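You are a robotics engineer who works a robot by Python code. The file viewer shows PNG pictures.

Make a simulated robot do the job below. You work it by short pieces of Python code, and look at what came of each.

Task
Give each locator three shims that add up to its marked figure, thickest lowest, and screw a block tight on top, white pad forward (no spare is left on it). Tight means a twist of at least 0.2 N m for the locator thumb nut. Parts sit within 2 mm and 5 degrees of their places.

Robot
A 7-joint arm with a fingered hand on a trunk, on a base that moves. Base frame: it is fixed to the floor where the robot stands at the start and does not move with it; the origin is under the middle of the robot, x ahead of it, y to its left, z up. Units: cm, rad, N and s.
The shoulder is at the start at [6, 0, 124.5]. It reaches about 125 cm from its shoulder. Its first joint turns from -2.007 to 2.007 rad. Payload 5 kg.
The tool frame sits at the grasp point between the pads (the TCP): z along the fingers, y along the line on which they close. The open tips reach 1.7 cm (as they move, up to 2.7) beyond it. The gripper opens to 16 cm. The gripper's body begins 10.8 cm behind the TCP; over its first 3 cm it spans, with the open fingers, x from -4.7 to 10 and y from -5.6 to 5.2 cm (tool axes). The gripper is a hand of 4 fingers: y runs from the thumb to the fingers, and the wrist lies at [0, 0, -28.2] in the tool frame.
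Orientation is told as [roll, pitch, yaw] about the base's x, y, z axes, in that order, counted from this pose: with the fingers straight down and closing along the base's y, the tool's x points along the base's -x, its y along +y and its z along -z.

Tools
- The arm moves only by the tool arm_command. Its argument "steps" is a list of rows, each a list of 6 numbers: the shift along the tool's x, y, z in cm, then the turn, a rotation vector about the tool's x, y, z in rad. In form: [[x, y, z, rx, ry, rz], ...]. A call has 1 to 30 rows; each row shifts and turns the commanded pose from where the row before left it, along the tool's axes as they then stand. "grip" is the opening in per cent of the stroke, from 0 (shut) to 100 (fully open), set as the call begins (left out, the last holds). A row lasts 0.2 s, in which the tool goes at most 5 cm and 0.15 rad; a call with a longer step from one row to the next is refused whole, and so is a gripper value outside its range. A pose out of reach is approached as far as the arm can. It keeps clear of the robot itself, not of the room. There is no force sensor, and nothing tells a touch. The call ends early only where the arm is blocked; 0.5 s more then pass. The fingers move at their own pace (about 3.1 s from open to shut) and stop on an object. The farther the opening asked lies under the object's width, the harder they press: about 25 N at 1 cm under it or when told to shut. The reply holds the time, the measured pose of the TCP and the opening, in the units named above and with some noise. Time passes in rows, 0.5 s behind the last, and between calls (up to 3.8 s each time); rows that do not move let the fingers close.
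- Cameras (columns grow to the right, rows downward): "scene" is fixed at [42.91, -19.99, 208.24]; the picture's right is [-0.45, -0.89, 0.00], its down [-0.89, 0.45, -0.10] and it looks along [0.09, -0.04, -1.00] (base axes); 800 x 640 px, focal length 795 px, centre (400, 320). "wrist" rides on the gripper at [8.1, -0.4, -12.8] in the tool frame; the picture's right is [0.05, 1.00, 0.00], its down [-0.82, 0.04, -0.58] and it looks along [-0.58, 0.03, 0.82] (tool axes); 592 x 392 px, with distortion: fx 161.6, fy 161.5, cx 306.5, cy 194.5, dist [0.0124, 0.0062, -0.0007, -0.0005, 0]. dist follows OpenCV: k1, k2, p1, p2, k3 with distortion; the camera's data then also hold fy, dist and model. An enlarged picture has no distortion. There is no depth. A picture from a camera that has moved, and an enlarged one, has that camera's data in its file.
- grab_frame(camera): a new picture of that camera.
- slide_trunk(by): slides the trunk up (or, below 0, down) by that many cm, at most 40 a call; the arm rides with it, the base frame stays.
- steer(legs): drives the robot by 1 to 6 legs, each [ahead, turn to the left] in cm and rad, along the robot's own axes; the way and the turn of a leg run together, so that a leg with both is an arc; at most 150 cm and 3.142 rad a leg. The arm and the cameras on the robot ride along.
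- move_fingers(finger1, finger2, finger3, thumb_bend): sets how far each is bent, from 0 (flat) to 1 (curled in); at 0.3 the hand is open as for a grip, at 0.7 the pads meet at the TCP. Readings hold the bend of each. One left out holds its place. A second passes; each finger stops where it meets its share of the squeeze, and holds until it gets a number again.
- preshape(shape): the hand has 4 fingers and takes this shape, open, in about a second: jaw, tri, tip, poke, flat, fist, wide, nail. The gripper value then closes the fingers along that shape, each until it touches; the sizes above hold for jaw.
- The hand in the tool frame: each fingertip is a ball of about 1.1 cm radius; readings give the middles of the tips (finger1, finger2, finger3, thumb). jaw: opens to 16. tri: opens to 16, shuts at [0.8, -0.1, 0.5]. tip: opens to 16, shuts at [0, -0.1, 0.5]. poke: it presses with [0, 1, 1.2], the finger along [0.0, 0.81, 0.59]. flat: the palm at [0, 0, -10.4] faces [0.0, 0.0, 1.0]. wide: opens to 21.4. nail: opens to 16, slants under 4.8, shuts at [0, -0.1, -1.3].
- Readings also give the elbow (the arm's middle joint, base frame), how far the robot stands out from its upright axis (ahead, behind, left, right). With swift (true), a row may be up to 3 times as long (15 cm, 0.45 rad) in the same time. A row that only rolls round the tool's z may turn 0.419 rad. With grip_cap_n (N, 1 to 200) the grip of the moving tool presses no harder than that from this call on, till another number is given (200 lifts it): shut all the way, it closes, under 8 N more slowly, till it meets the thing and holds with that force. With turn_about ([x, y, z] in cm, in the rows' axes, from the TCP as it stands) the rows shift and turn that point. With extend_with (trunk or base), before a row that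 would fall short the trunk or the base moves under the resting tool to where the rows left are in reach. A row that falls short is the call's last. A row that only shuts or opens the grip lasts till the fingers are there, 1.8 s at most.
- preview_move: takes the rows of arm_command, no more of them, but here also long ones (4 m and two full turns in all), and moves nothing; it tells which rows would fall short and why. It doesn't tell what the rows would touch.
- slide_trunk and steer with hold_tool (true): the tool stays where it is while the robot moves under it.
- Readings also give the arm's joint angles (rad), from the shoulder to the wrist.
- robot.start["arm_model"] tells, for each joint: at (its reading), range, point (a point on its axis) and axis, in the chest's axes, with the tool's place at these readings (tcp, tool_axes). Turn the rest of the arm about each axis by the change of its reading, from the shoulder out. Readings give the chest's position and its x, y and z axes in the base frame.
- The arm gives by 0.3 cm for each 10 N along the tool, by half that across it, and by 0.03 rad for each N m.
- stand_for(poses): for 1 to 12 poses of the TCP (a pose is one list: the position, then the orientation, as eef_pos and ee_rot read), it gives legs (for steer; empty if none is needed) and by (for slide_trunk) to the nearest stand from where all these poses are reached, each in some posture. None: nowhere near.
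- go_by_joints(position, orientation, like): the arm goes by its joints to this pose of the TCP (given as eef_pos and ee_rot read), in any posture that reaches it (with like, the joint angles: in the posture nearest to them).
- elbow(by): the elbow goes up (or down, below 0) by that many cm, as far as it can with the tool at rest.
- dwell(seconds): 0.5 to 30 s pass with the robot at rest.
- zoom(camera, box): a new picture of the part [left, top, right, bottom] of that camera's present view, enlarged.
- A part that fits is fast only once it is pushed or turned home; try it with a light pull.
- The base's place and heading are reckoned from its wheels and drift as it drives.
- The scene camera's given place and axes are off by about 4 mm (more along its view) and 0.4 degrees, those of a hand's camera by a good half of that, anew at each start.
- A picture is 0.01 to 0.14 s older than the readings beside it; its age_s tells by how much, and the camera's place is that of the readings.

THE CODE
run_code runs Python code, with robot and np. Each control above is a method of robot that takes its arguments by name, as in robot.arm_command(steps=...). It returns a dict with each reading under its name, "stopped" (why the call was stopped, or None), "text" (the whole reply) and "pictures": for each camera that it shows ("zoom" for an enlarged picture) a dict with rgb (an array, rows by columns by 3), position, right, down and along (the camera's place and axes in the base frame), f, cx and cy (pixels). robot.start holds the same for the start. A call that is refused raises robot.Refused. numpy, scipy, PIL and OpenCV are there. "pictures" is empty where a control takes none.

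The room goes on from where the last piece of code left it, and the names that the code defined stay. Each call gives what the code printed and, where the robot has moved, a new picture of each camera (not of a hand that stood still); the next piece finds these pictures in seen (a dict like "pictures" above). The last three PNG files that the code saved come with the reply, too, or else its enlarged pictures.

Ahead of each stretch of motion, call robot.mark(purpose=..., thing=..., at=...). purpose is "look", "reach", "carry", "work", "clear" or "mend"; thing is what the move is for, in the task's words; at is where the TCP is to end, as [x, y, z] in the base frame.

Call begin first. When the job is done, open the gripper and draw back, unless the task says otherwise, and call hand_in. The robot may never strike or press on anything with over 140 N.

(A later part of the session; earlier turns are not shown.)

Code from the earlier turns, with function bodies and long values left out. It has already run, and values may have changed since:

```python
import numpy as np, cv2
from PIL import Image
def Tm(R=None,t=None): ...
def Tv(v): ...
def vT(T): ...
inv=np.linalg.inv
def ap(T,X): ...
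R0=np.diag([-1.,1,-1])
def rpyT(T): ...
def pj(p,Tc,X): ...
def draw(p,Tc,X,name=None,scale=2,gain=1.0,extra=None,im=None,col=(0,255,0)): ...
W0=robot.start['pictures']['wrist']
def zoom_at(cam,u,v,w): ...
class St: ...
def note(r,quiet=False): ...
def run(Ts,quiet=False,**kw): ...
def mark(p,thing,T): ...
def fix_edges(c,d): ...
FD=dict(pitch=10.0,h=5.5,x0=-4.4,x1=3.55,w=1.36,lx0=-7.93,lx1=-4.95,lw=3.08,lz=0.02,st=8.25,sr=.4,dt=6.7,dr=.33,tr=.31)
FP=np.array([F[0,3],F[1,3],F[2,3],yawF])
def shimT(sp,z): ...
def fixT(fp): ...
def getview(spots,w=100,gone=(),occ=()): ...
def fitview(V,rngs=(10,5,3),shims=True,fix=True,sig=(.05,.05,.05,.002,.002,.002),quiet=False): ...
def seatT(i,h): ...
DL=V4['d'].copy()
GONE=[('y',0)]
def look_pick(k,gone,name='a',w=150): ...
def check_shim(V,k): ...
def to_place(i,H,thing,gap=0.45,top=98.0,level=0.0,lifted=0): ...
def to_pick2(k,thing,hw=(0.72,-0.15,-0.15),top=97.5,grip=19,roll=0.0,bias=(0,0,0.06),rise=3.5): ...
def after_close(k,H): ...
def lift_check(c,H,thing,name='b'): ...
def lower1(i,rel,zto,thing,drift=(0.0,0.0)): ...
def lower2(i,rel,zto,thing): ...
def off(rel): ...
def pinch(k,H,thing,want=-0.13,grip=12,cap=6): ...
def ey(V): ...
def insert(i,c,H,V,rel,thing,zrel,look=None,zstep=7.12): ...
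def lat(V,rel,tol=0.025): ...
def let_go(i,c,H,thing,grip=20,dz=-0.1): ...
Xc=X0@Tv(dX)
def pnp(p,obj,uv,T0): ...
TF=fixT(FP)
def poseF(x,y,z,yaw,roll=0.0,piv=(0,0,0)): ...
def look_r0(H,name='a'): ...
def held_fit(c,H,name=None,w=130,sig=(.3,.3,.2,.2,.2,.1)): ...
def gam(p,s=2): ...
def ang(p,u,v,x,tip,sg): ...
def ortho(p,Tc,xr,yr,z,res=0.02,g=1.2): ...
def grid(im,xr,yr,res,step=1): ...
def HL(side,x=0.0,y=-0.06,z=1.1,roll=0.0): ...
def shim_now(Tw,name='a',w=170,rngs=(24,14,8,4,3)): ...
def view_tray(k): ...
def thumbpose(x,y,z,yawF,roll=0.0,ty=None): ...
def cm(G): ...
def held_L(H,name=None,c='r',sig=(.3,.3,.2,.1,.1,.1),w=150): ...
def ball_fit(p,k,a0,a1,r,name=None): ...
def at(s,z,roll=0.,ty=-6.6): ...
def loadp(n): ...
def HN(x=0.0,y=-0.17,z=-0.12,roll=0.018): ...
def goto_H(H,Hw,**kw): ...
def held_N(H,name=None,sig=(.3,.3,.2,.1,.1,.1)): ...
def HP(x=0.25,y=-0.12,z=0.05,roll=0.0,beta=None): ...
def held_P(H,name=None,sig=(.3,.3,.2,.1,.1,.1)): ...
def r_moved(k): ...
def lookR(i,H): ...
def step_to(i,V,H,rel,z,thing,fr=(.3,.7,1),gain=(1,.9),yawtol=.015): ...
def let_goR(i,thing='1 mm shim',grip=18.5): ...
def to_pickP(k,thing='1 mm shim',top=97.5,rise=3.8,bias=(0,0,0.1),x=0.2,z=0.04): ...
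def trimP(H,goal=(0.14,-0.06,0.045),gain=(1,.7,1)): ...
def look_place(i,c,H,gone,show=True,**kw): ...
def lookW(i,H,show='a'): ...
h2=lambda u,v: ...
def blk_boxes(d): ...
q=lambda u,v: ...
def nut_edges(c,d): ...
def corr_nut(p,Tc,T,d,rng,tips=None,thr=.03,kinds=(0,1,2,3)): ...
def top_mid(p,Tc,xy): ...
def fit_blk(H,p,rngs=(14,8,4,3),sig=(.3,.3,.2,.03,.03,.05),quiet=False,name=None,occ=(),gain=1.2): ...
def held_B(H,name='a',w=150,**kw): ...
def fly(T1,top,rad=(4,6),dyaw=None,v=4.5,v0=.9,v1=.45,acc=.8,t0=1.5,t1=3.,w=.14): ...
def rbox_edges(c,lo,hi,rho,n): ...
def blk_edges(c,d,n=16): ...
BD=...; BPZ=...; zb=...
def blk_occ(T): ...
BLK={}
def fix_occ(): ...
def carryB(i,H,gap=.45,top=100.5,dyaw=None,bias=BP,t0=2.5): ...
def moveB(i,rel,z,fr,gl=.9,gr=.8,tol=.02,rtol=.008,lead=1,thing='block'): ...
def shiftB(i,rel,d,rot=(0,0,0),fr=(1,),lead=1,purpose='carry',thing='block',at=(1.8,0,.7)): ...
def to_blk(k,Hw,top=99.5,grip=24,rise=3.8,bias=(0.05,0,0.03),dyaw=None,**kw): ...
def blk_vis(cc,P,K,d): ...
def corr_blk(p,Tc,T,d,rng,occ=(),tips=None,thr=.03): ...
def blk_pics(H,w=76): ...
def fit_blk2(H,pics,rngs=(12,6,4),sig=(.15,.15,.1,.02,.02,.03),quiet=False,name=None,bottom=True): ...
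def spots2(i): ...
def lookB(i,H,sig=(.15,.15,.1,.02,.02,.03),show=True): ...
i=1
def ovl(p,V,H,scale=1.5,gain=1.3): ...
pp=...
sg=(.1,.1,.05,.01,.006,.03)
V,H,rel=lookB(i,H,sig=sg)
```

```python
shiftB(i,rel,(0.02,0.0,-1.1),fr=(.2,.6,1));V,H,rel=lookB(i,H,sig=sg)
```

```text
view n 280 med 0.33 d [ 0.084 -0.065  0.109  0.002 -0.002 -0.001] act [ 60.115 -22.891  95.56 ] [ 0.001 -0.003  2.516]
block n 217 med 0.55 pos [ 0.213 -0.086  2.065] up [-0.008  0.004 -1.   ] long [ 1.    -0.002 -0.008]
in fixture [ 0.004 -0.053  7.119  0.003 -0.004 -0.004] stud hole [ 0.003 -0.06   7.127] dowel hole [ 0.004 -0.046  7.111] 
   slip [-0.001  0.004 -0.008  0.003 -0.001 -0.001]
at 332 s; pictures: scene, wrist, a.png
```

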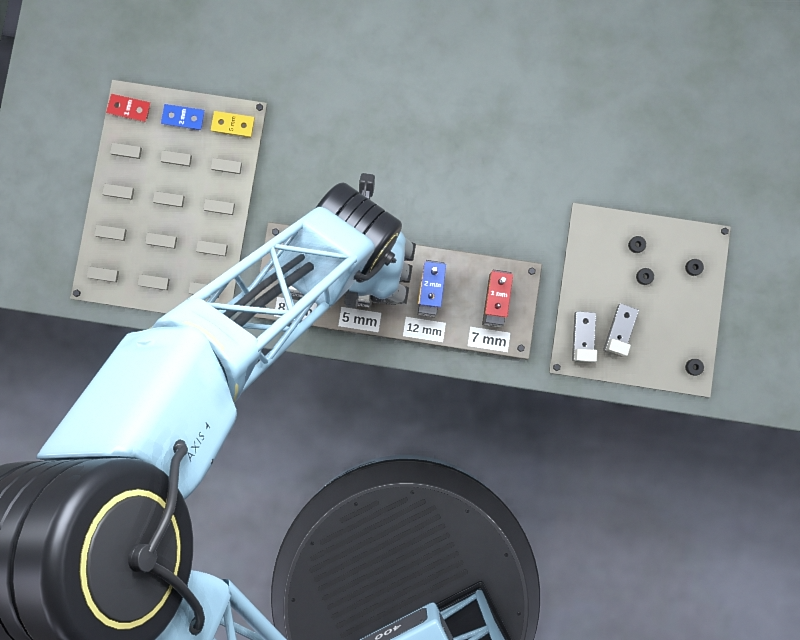

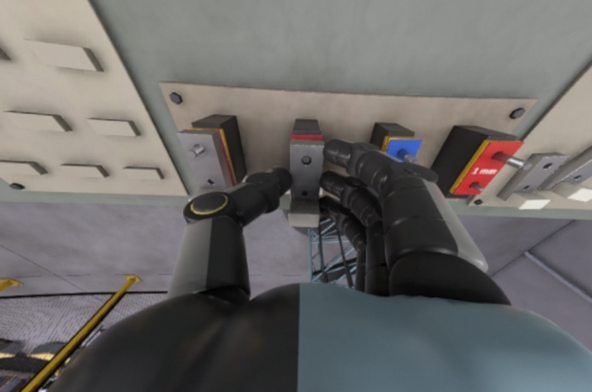

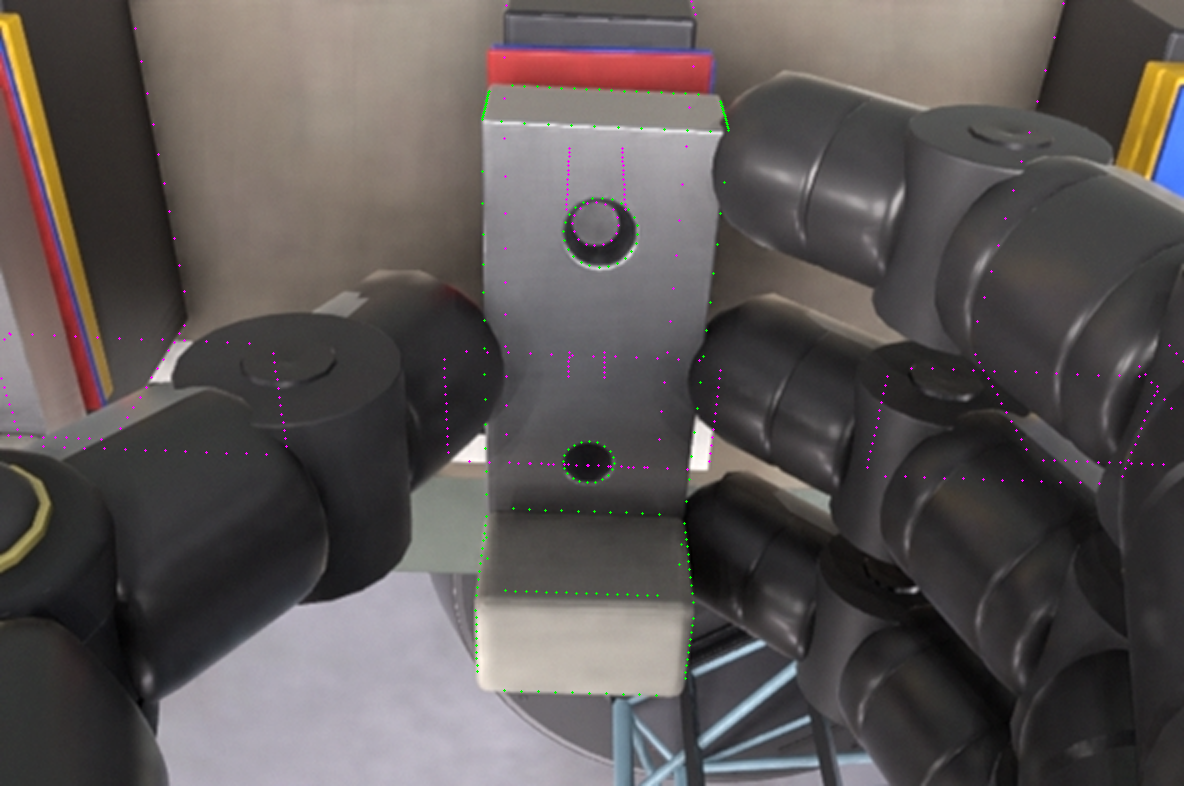

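```python
def finishB(i,H,rel,d=(0,0),sig=(.15,.15,.1,.02,.02,.03),opener=None):
    shiftB(i,rel,(*d,6.5-off(rel)[2]),fr=(.12,.5,1));V,H,rel=lookB(i,H,sig=sig,show=True)
    if off(rel)[2]>6.68 or np.linalg.norm(off(rel)[:2])>.1: print('CHECK');return V,H,rel
    o=off(rel);shiftB(i,rel,(-.3*o[0],-.3*o[1],5.53-vT(rel)[2]),fr=(.3,.65,.9,1));V,H,rel=lookB(i,H,sig=sig,show=False)
    if abs(vT(rel)[2]-5.55)<0.12:
        mark('clear','block',Tm(t=[0,0,5])@St.C)
        if opener: opener()
        else: run([St.C]*2,grip=24)
        V,H,rel=lookB(i,H,sig=sig);BLK[i]=seatT(i,0)@rel;print('SEATED')
    return V,H,rel
V,H,rel=finishB(i,H,rel,(-0.01,0.035),sig=sg)
```

```text
view n 310 med 0.34 d [ 0.07  -0.18   0.009  0.002 -0.002  0.001] act [ 60.145 -22.785  94.891] [ 0.002 -0.003  2.517]
block n 218 med 0.41 pos [ 0.223 -0.081  2.047] up [-0.008  0.003 -1.   ] long [ 1.    -0.002 -0.008]
in fixture [-0.024  0.044  6.467  0.001 -0.005 -0.004] stud hole [-0.024  0.037  6.476] dowel hole [-0.024  0.051  6.458] 
   slip [ 0.01  -0.004  0.018 -0.001 -0.    -0.   ]
view n 301 med 0.31 d [-0.005 -0.076  0.139  0.    -0.001 -0.001] act [ 60.149 -22.793  94.006] [ 0.003 -0.003  2.517]
block n 200 med 0.47 pos [ 0.221 -0.075  2.029] up [-0.004  0.    -1.   ] long [ 1.    -0.002 -0.004]
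in fixture [-0.017  0.031  5.6   -0.003 -0.002 -0.003] stud hole [-0.017  0.025  5.602] dowel hole [-0.017  0.037  5.597] 
   slip [-0.001 -0.006  0.018 -0.003  0.003  0.001]
t 335.4 pos [60.07, -22.73, 94.15] [0.0, -0.003, 2.52] err [ 0.03  -0.078 -0.112  0.001 -0.002 -0.004] w 3.8 stopped None 
  tips [[3.03, 2.97, 0.64], [0.08, 2.9, 0.72], [-2.98, 2.91, 0.64], [0.02, -3.2, 0.43]] q [-0.133, 0.784, -0.672, 2.012, 0.822, 0.641, 1.101]
view n 338 med 0.29 d [ 0.001 -0.068  0.136  0.    -0.001 -0.001] act [ 60.159 -22.8    94.019] [ 0.003 -0.003  2.517]
block n 263 med 0.47 pos [ 0.204 -0.084  2.071] up [-0.003  0.    -1.   ] long [ 1.    -0.005 -0.003]
in fixture [-0.023  0.041  5.571 -0.002  0.    -0.   ] stud hole [-0.023  0.041  5.571] dowel hole [-0.023  0.042  5.572] 
   slip [-0.017  0.009 -0.042  0.     0.002  0.003]
SEATED
at 335 s; pictures: scene, wrist, a.png
```

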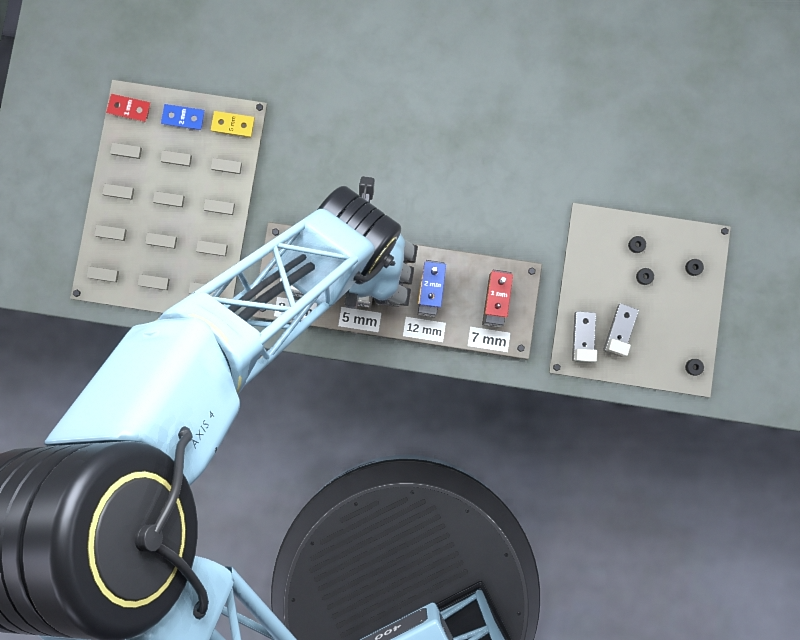

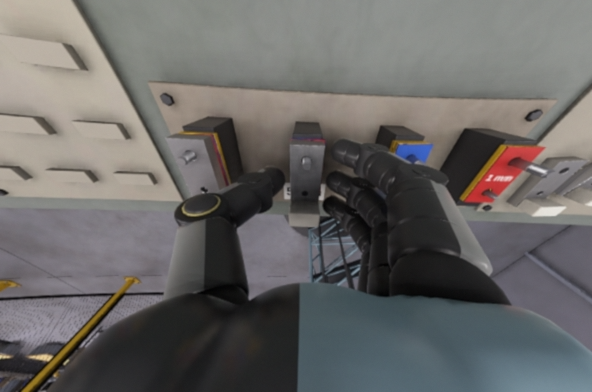

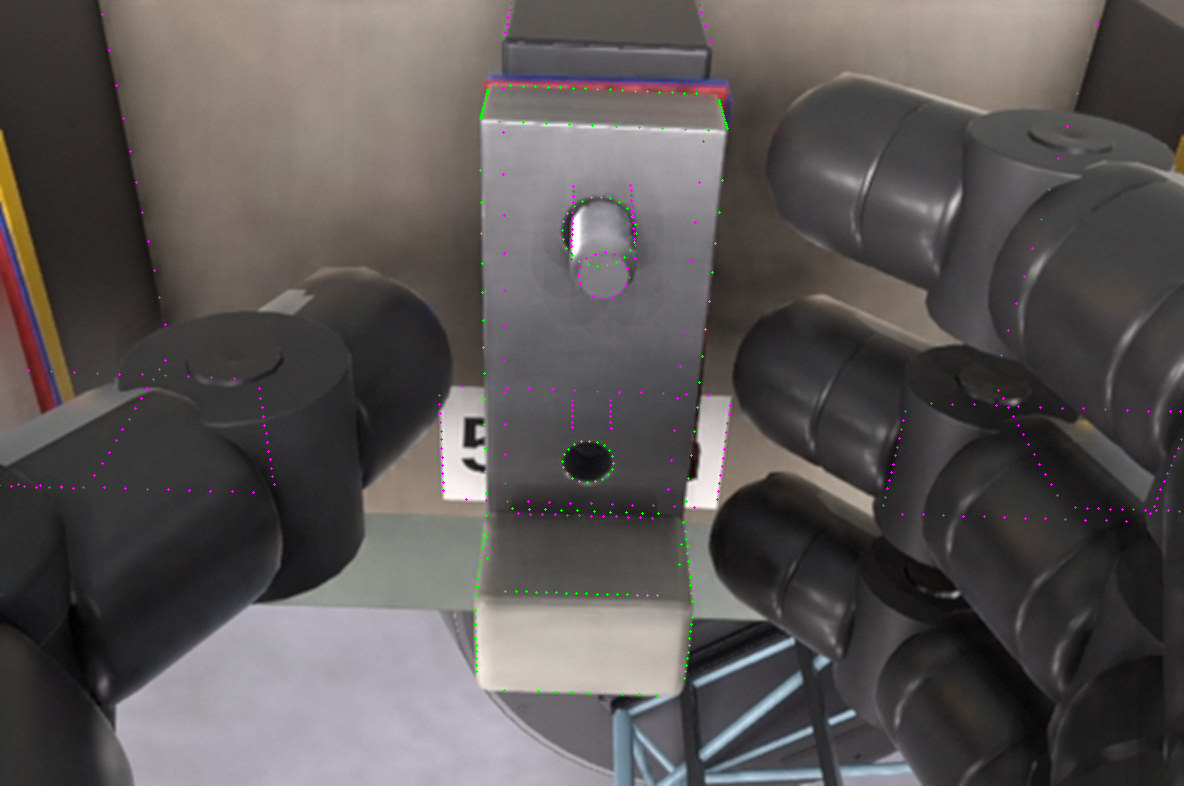

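```python
RL=np.array([[0,1,0],[1,0,0],[0,0,-1.]]);HL=Tm(RL,[0,0.5,2.19])
print(rpyT(shimT(BPZ[0],zb)@inv(HL)))
def blk_pics(H,w=76):
    Q=([-4.0,0,2.4],[-2.6,0,3.4],[1.6,0,1.4]) if H[0,0]<-.7 else ([-3.3,0,2.8],[-.5,0,1.4],[2.3,0,1.2]) if H[0,0]>.7 else ([-3.0,.3,2.2],[1.5,.3,1.0])
    return [zoom_at('wrist',*pj(W0,Xc,ap(H,q))[0],w if len(Q)==3 else 86) for q in Q]
H=to_blk(0,HL,grip=53,dyaw=1.66,rise=4.0)
```

```text
[ 0.     0.    -2.108]
rows 18
t 339.4 pos [37.22, -48.76, 87.59] [-0.001, 0.0, -2.111] err [-0.108 -0.119 -0.079  0.001  0.     0.003] w 8.42 stopped None 
  tips [[3.06, 5.3, 0.69], [-0.02, 5.3, 0.71], [-3.01, 5.34, 0.71], [-0.02, -5.46, 0.32]] q [0.822, 0.782, -0.216, 2.019, 0.415, 0.382, -0.827]
block n 154 med 0.19 pos [-0.146  0.696  2.053] rot [-0.002  0.001 -0.001] up [ 0.002 -0.001 -1.   ]
at 339 s; pictures: scene, wrist, a.png
```

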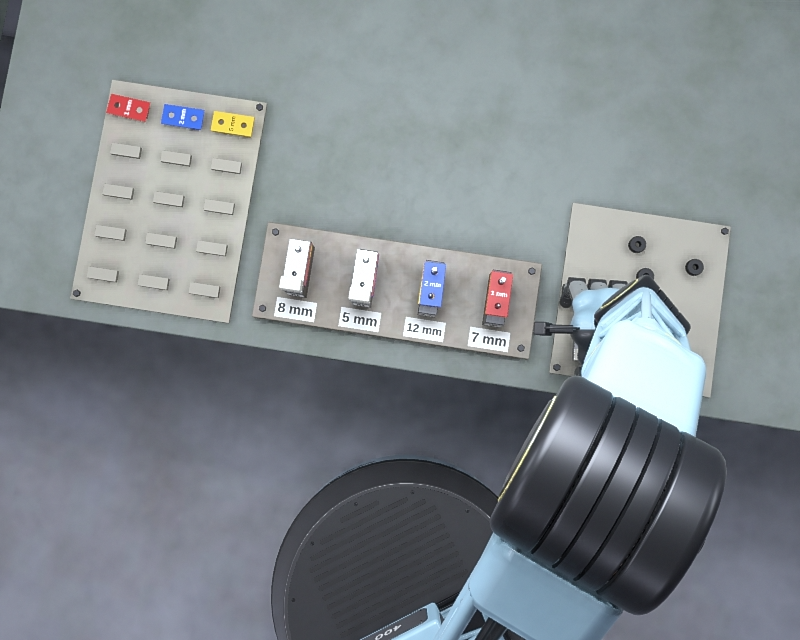

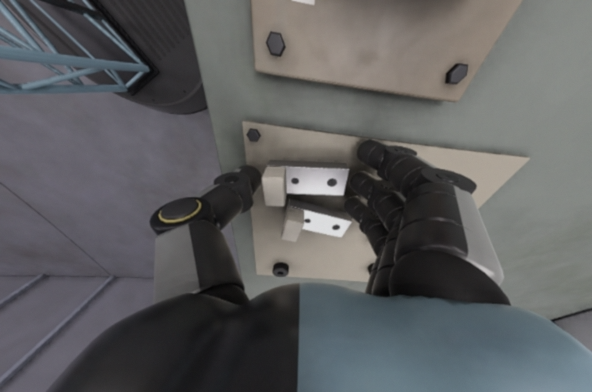

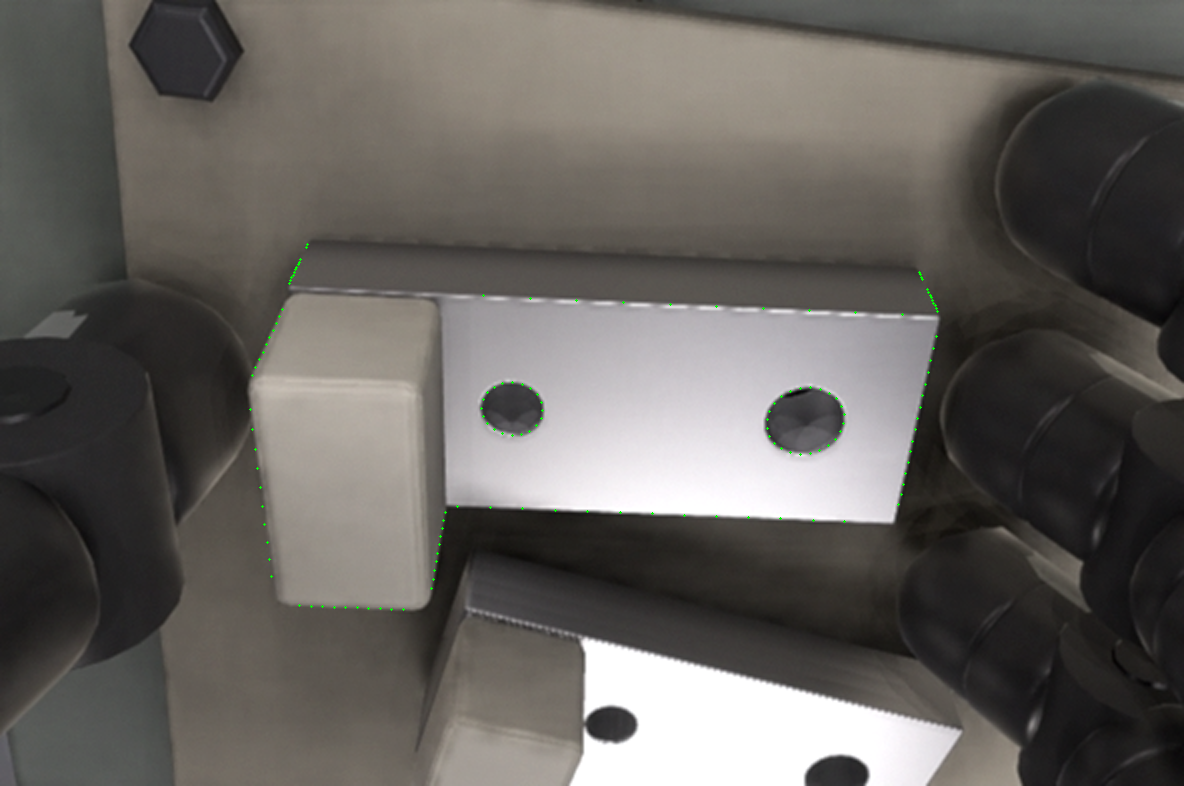

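```python
T1=St.C@Tm(t=[-0.05,0.14,-0.05]);mark('reach','block',T1);run([T1],quiet=True,grip_cap_n=18)
r=robot.move_fingers(finger2=0.6,thumb_bend=0.6);note(r);print(r['bend'])
H=held_B(Tm(t=[0.05,-0.14,0.05])@H,w=150,sig=(.3,.3,.3,.01,.01,.05))
```

```text
t 341.1 pos [37.32, -48.81, 87.58] [0.003, 0.001, -2.11] err [-0.05  -0.148 -0.019 -0.003  0.001  0.002] w 8.41 stopped None 
  tips [[3.06, 5.3, 0.69], [-0.02, 5.3, 0.71], [-3.01, 5.34, 0.71], [0.02, -4.02, 0.54]] q [0.824, 0.78, -0.215, 2.018, 0.415, 0.38, -0.827]
[0.49, 0.49, 0.49, 0.56]
block n 41 med 0.16 pos [-0.025  0.301  2.079] rot [-0.    -0.002  0.003] up [ 0.002 -0.002 -1.   ]
at 341 s; pictures: scene, wrist, a.png
```

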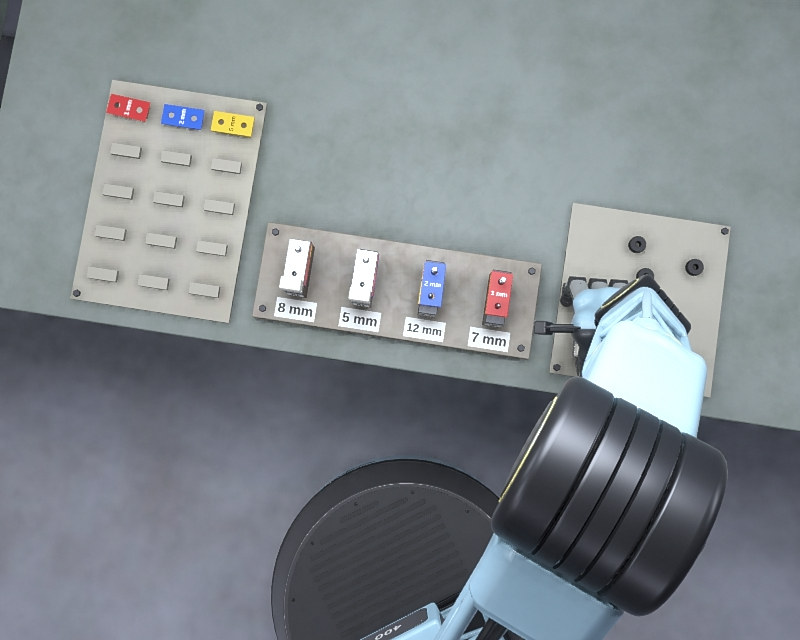

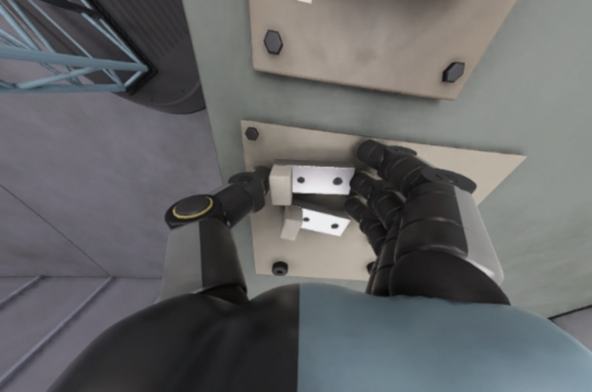

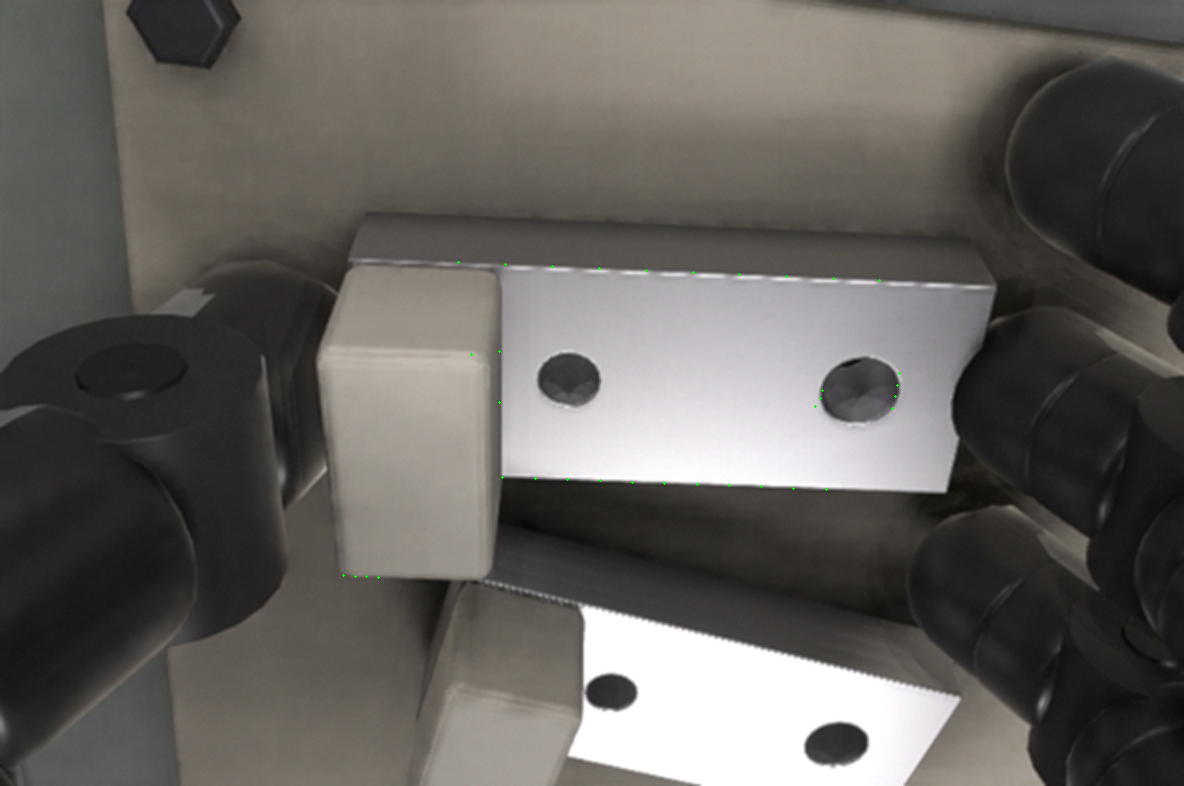

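```python
H=Tm(RL,[-0.04,1.22,2.09]);H=held_B(H,w=150,sig=(.3,.3,.3,.01,.01,.05));PK=blk_pics(H);Hk=fit_blk2(H,PK,bottom=False,name='b')
```

```text
block n 142 med 0.18 pos [-0.073  1.252  2.157] rot [-0.005  0.006  0.003] up [ 0.005  0.006 -1.   ]
block n 211 med 0.23 pos [-0.066  1.257  2.147] up [ 0.002  0.009 -1.   ] long [0.    1.    0.009]
at 341 s; pictures: a.png, b.png
```

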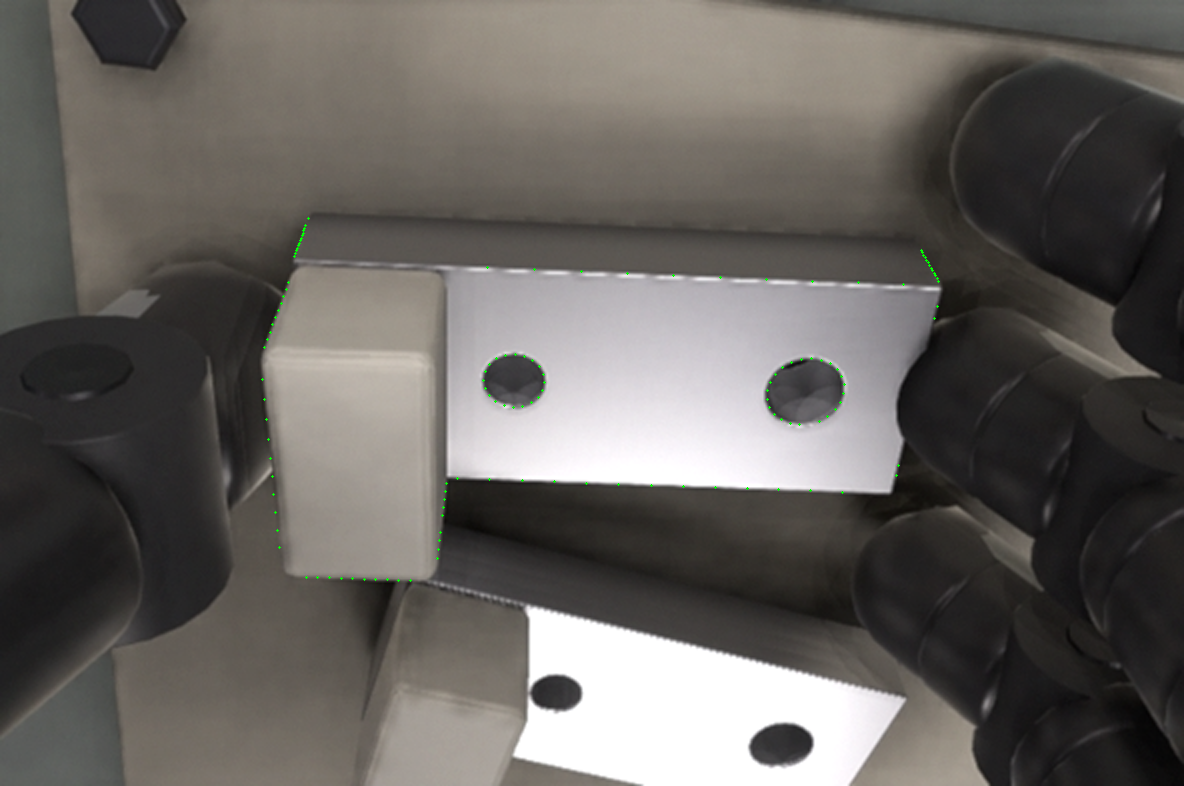

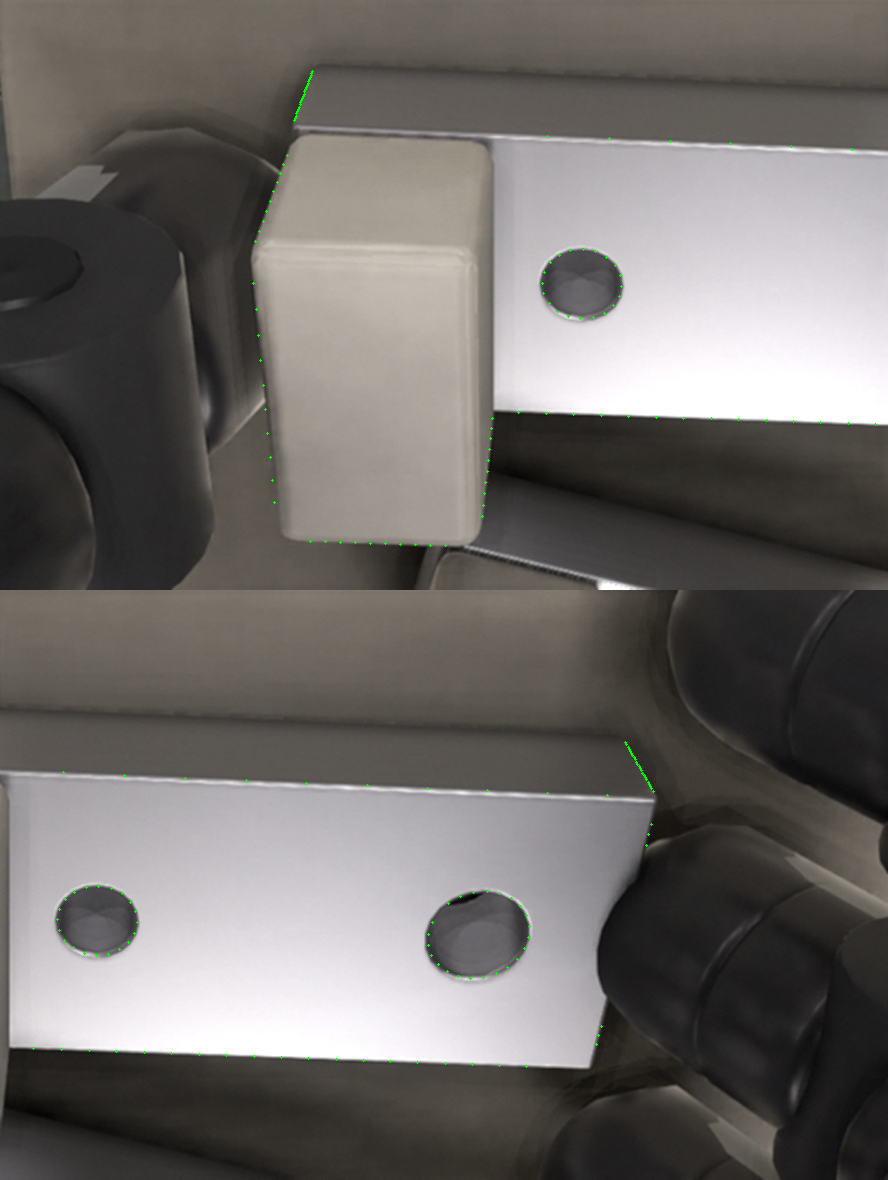

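```python
H=Hk
C=St.C.copy();Ts=[Tm(t=[0,0,d])@C for d in (.3,1.0)];mark('carry','block',Ts[-1]);run(Ts,quiet=True)
H0=H;H=held_B(H,name=None,w=150);H=fit_blk2(H,blk_pics(H),bottom=False);e=vT(inv(H0)@H);print('slip',e)
if np.abs(e[:3]).max()<.12 and np.abs(e[3:]).max()<.04:
    i=2;carryB(i,H,bias=np.array([0.07,0.03,0.0]),t0=3.0);V,H,rel=lookB(i,H)
```

```text
block n 145 med 0.18 pos [-0.065  1.263  2.173] rot [-0.003  0.006  0.003] up [ 0.005  0.015 -1.   ]
block n 209 med 0.2 pos [-0.066  1.267  2.172] up [ 0.002  0.018 -1.   ] long [0.001 1.    0.018]
slip [ 0.01  -0.    -0.025 -0.     0.009  0.001]
rows 13
t 345.1 pos [53.38, -30.29, 97.36] [0.015, -0.002, -2.194] err [-0.066 -0.05  -0.095  0.003 -0.004  0.003] w 8.36 stopped None 
  tips [[3.06, 5.3, 0.69], [-0.02, 5.3, 0.71], [-3.01, 5.34, 0.71], [-0.03, -4.11, 0.4]] q [0.297, 0.595, -0.328, 2.089, 0.384, 0.499, -0.286]
view n 509 med 0.24 d [ 0.004  0.024  0.119 -0.     0.001  0.   ] act [ 53.496 -30.154  97.131] [ 0.015  0.001 -2.194]
block n 240 med 0.28 pos [-0.084  1.275  2.225] up [ 0.003  0.018 -1.   ] long [0.001 1.    0.018]
in fixture [-0.072  0.02   8.549 -0.003  0.004 -0.003] stud hole [-0.072  0.015  8.543] dowel hole [-0.072  0.025  8.556] 
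   slip [ 0.01  -0.018 -0.053 -0.001  0.001  0.   ]
at 345 s; pictures: scene, wrist, a.png
```

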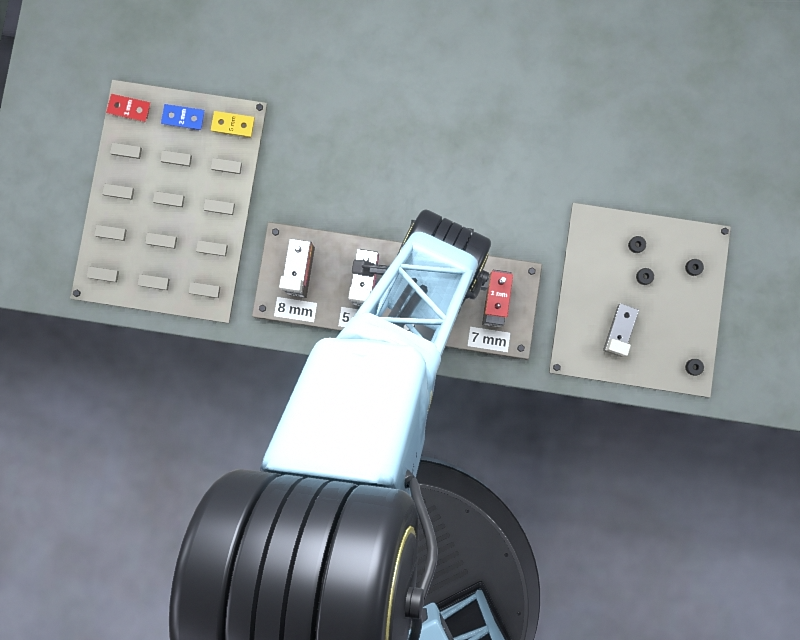

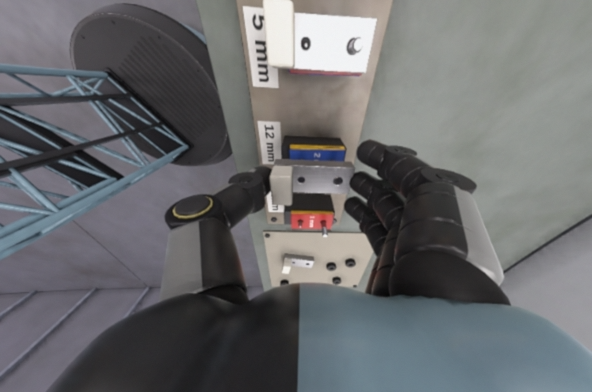

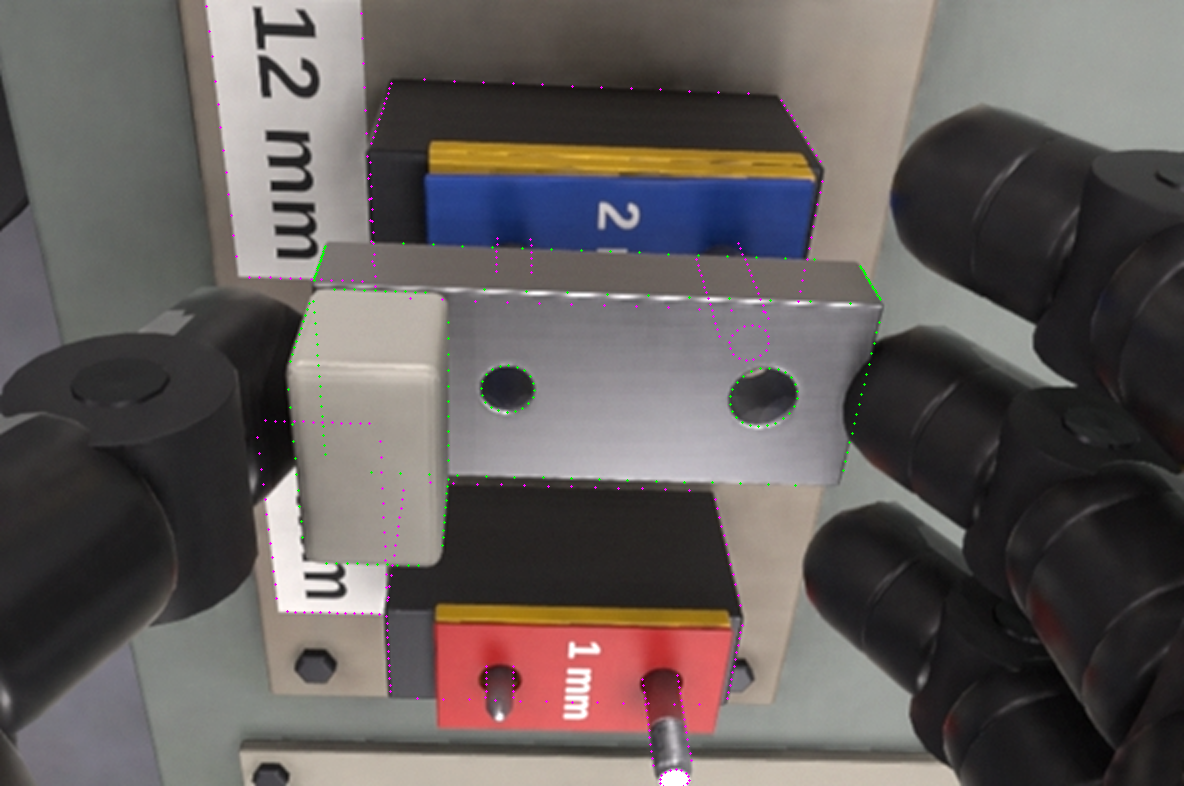

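```python
shiftB(i,rel,(0.045,-0.005,-0.45),fr=(.35,1));V,H,rel=lookB(i,H,show=False)
o=off(rel)
if np.linalg.norm(o[:2])<.1 and o[2]<8.25:
    d=-.5*(o[:2]-[-0.015,0]);shiftB(i,rel,(*d,7.12-o[2]),fr=(.15,.55,1));V,H,rel=lookB(i,H)
```

```text
view n 485 med 0.27 d [ 0.203 -0.047  0.134  0.001  0.002  0.   ] act [ 53.54  -30.144  96.786] [ 0.014  0.001 -2.194]
block n 249 med 0.21 pos [-0.079  1.278  2.231] up [ 0.002  0.018 -1.   ] long [0.003 1.    0.018]
in fixture [-0.04   0.059  8.197 -0.001  0.003 -0.001] stud hole [-0.04   0.057  8.192] dowel hole [-0.04   0.061  8.203] 
   slip [ 0.003  0.004 -0.006  0.002 -0.001  0.002]
view n 515 med 0.3 d [0.115 0.065 0.115 0.001 0.001 0.002] act [ 53.596 -30.18   95.738] [ 0.014  0.001 -2.194]
block n 248 med 0.24 pos [-0.081  1.282  2.235] up [ 0.001  0.015 -1.   ] long [0.004 1.    0.015]
in fixture [ 0.028  0.061  7.145 -0.001  0.001 -0.   ] stud hole [0.028 0.061 7.142] dowel hole [0.028 0.061 7.148] 
   slip [ 0.004 -0.002 -0.004  0.    -0.002  0.001]
at 347 s; pictures: scene, wrist, a.png
```

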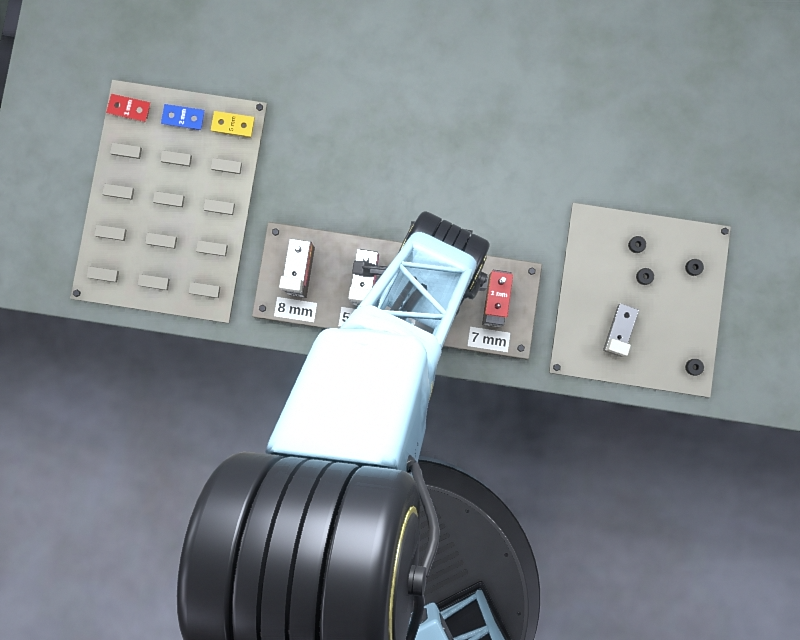

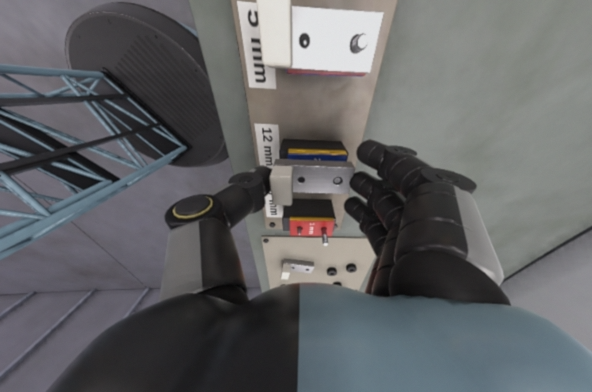

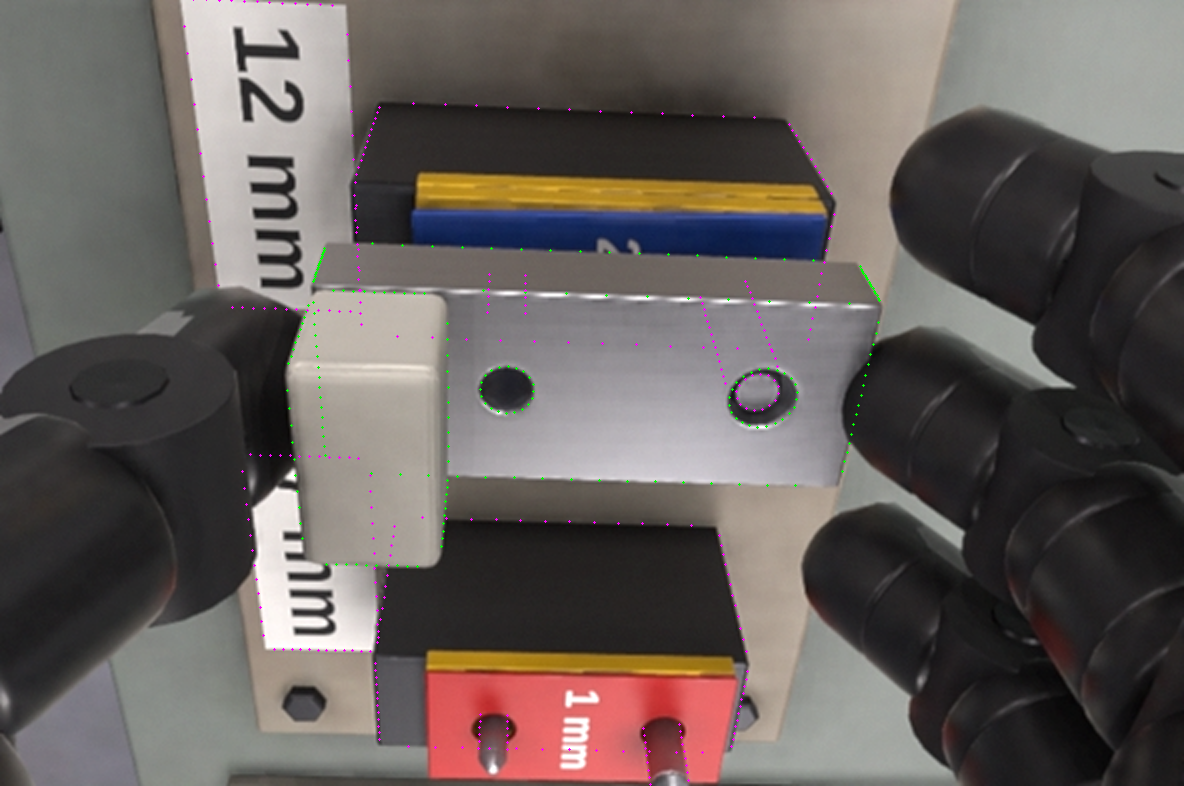

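```python
V,H,rel=finishB(i,H,rel,(-0.02,-0.035),opener=lambda:run([St.C]*2,grip=62,grip_cap_n=15))
```

```text
view n 553 med 0.32 d [ 0.205 -0.002 -0.02   0.001  0.     0.001] act [ 53.521 -30.188  95.075] [ 0.014  0.001 -2.194]
block n 243 med 0.27 pos [-0.087  1.295  2.233] up [ 0.002  0.012 -1.   ] long [0.003 1.    0.012]
in fixture [-0.013  0.004  6.485 -0.001 -0.002 -0.001] stud hole [-0.013  0.002  6.489] dowel hole [-0.013  0.005  6.48 ] 
   slip [ 0.013 -0.006  0.002 -0.    -0.003 -0.001]
view n 559 med 0.33 d [ 0.154 -0.118  0.109  0.001  0.001 -0.002] act [ 53.547 -30.253  94.166] [ 0.014  0.001 -2.193]
block n 236 med 0.35 pos [-0.089  1.297  2.228] up [ 0.003  0.011 -1.   ] long [0.002 1.    0.011]
in fixture [ 0.047 -0.034  5.58  -0.002 -0.003 -0.001] stud hole [ 0.047 -0.036  5.586] dowel hole [ 0.047 -0.032  5.574] 
   slip [ 0.002 -0.002  0.005 -0.001 -0.001 -0.001]
t 350.8 pos [53.35, -30.28, 94.25] [0.016, 0.0, -2.196] err [-0.006 -0.121 -0.105  0.002 -0.002  0.005] w 10.39 stopped None 
  tips [[2.99, 6.19, 0.6], [-0.02, 6.24, 0.62], [-3.0, 6.24, 0.55], [-0.1, -6.21, 0.32]] q [0.328, 0.646, -0.291, 2.087, 0.408, 0.447, -0.311]
view n 584 med 0.3 d [ 0.115 -0.037  0.14   0.001  0.001  0.002] act [ 53.476 -30.227  94.141] [ 0.014  0.001 -2.194]
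block n 255 med 0.38 pos [-0.072  1.371  2.196] up [ 0.003  0.011 -1.   ] long [0.    1.    0.011]
in fixture [ 0.049 -0.037  5.589 -0.002 -0.003 -0.004] stud hole [ 0.049 -0.043  5.595] dowel hole [ 0.049 -0.03   5.583] 
   slip [ 0.073  0.017  0.033  0.     0.    -0.002]
SEATED
at 351 s; pictures: scene, wrist, a.png
```

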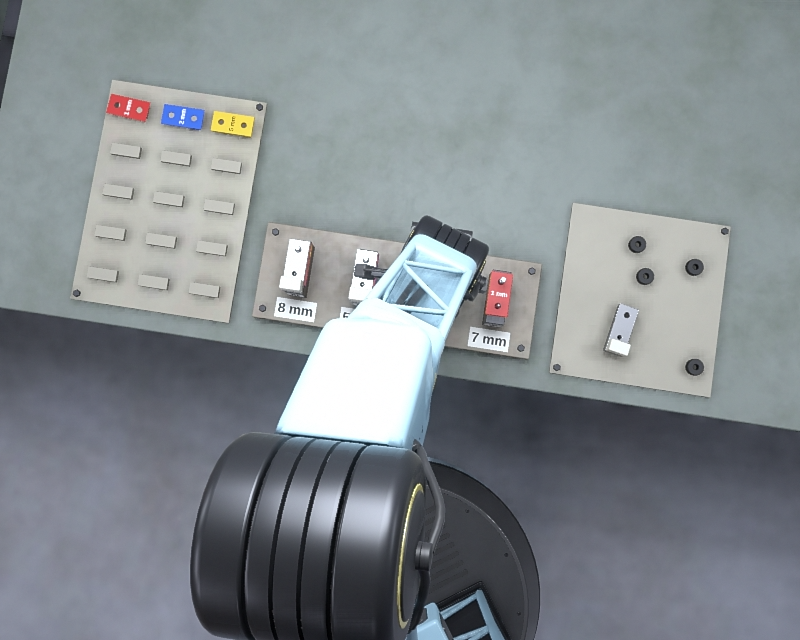

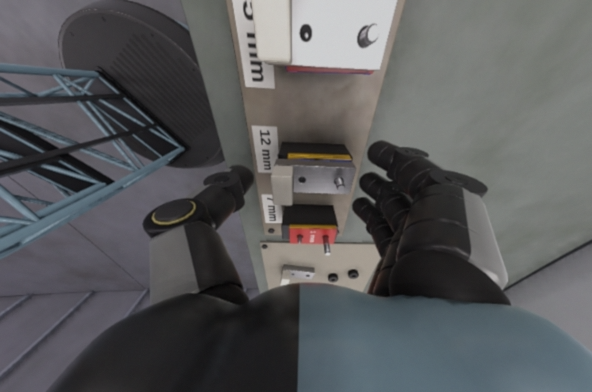

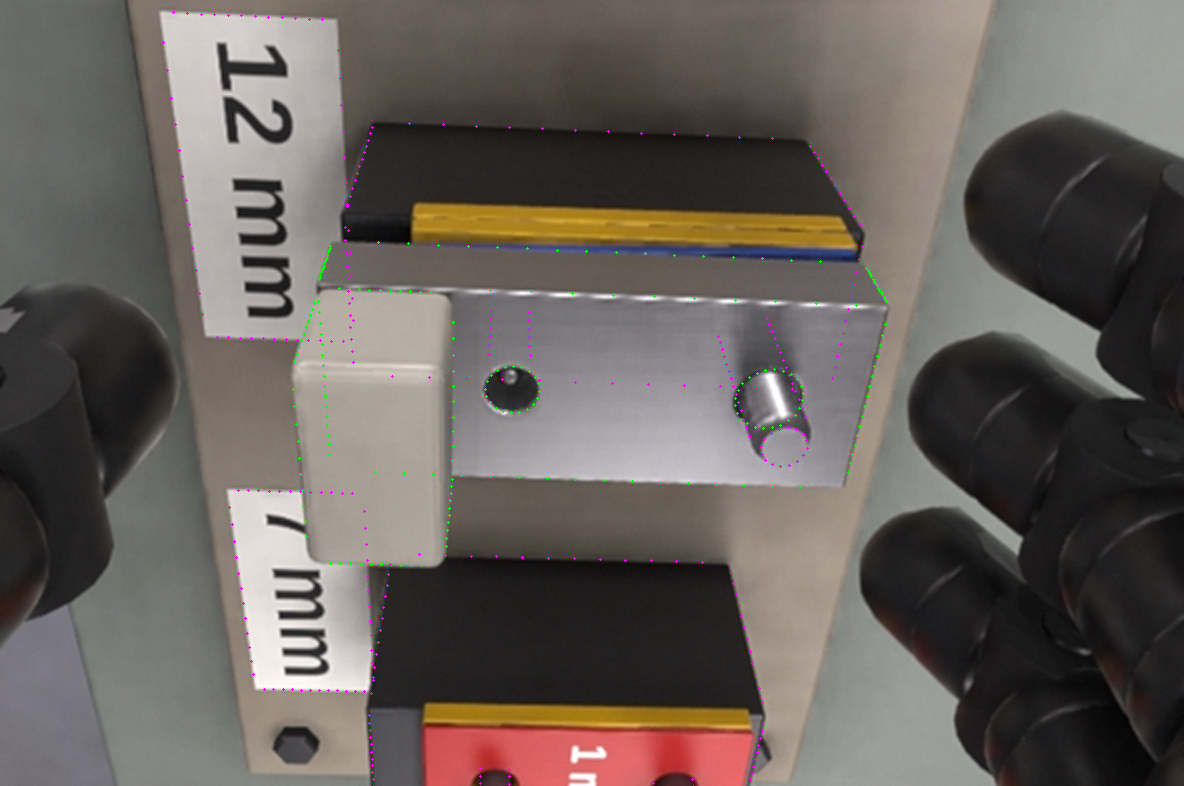

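```python
HB=Tm(R0,[-0.35,-0.15,2.2])
k=1;G=shimT(BPZ[k],zb)@inv(HB);T1=Tm(G[:3,:3],G[:3,3]-np.array([0.1,0.05,0.0]))
Ts=fly(T1,99.5,rad=(1.5,6),t0=3.8,t1=4,v=4.3,v1=.35,dyaw=1.4);n=next(j for j,T in enumerate(Ts) if T[2,3]>98.0)+1;print(len(Ts),n)
mark('reach','block',T1);run(Ts[:n],quiet=True);run(Ts[n:],grip=24)
H=held_B(inv(St.T)@shimT(BPZ[k],zb),w=150,sig=(.3,.3,.3,.004,.004,.05))
```

```text
16 3
t 355.0 pos [35.76, -54.6, 87.65] [-0.001, -0.004, -0.804] err [-0.09  -0.28  -0.099  0.001 -0.004  0.001] w 3.84 stopped None 
  tips [[2.95, 3.0, 0.72], [0.03, 3.0, 0.62], [-2.94, 2.9, 0.59], [-0.01, -3.24, 0.44]] q [1.072, 0.801, 0.0, 1.909, 0.0, 0.428, -1.838]
block n 146 med 0.24 pos [-0.426  0.034  2.316] rot [ 0.001 -0.001 -0.   ] up [-0.003 -0.002 -1.   ]
at 355 s; pictures: scene, wrist, a.png
```

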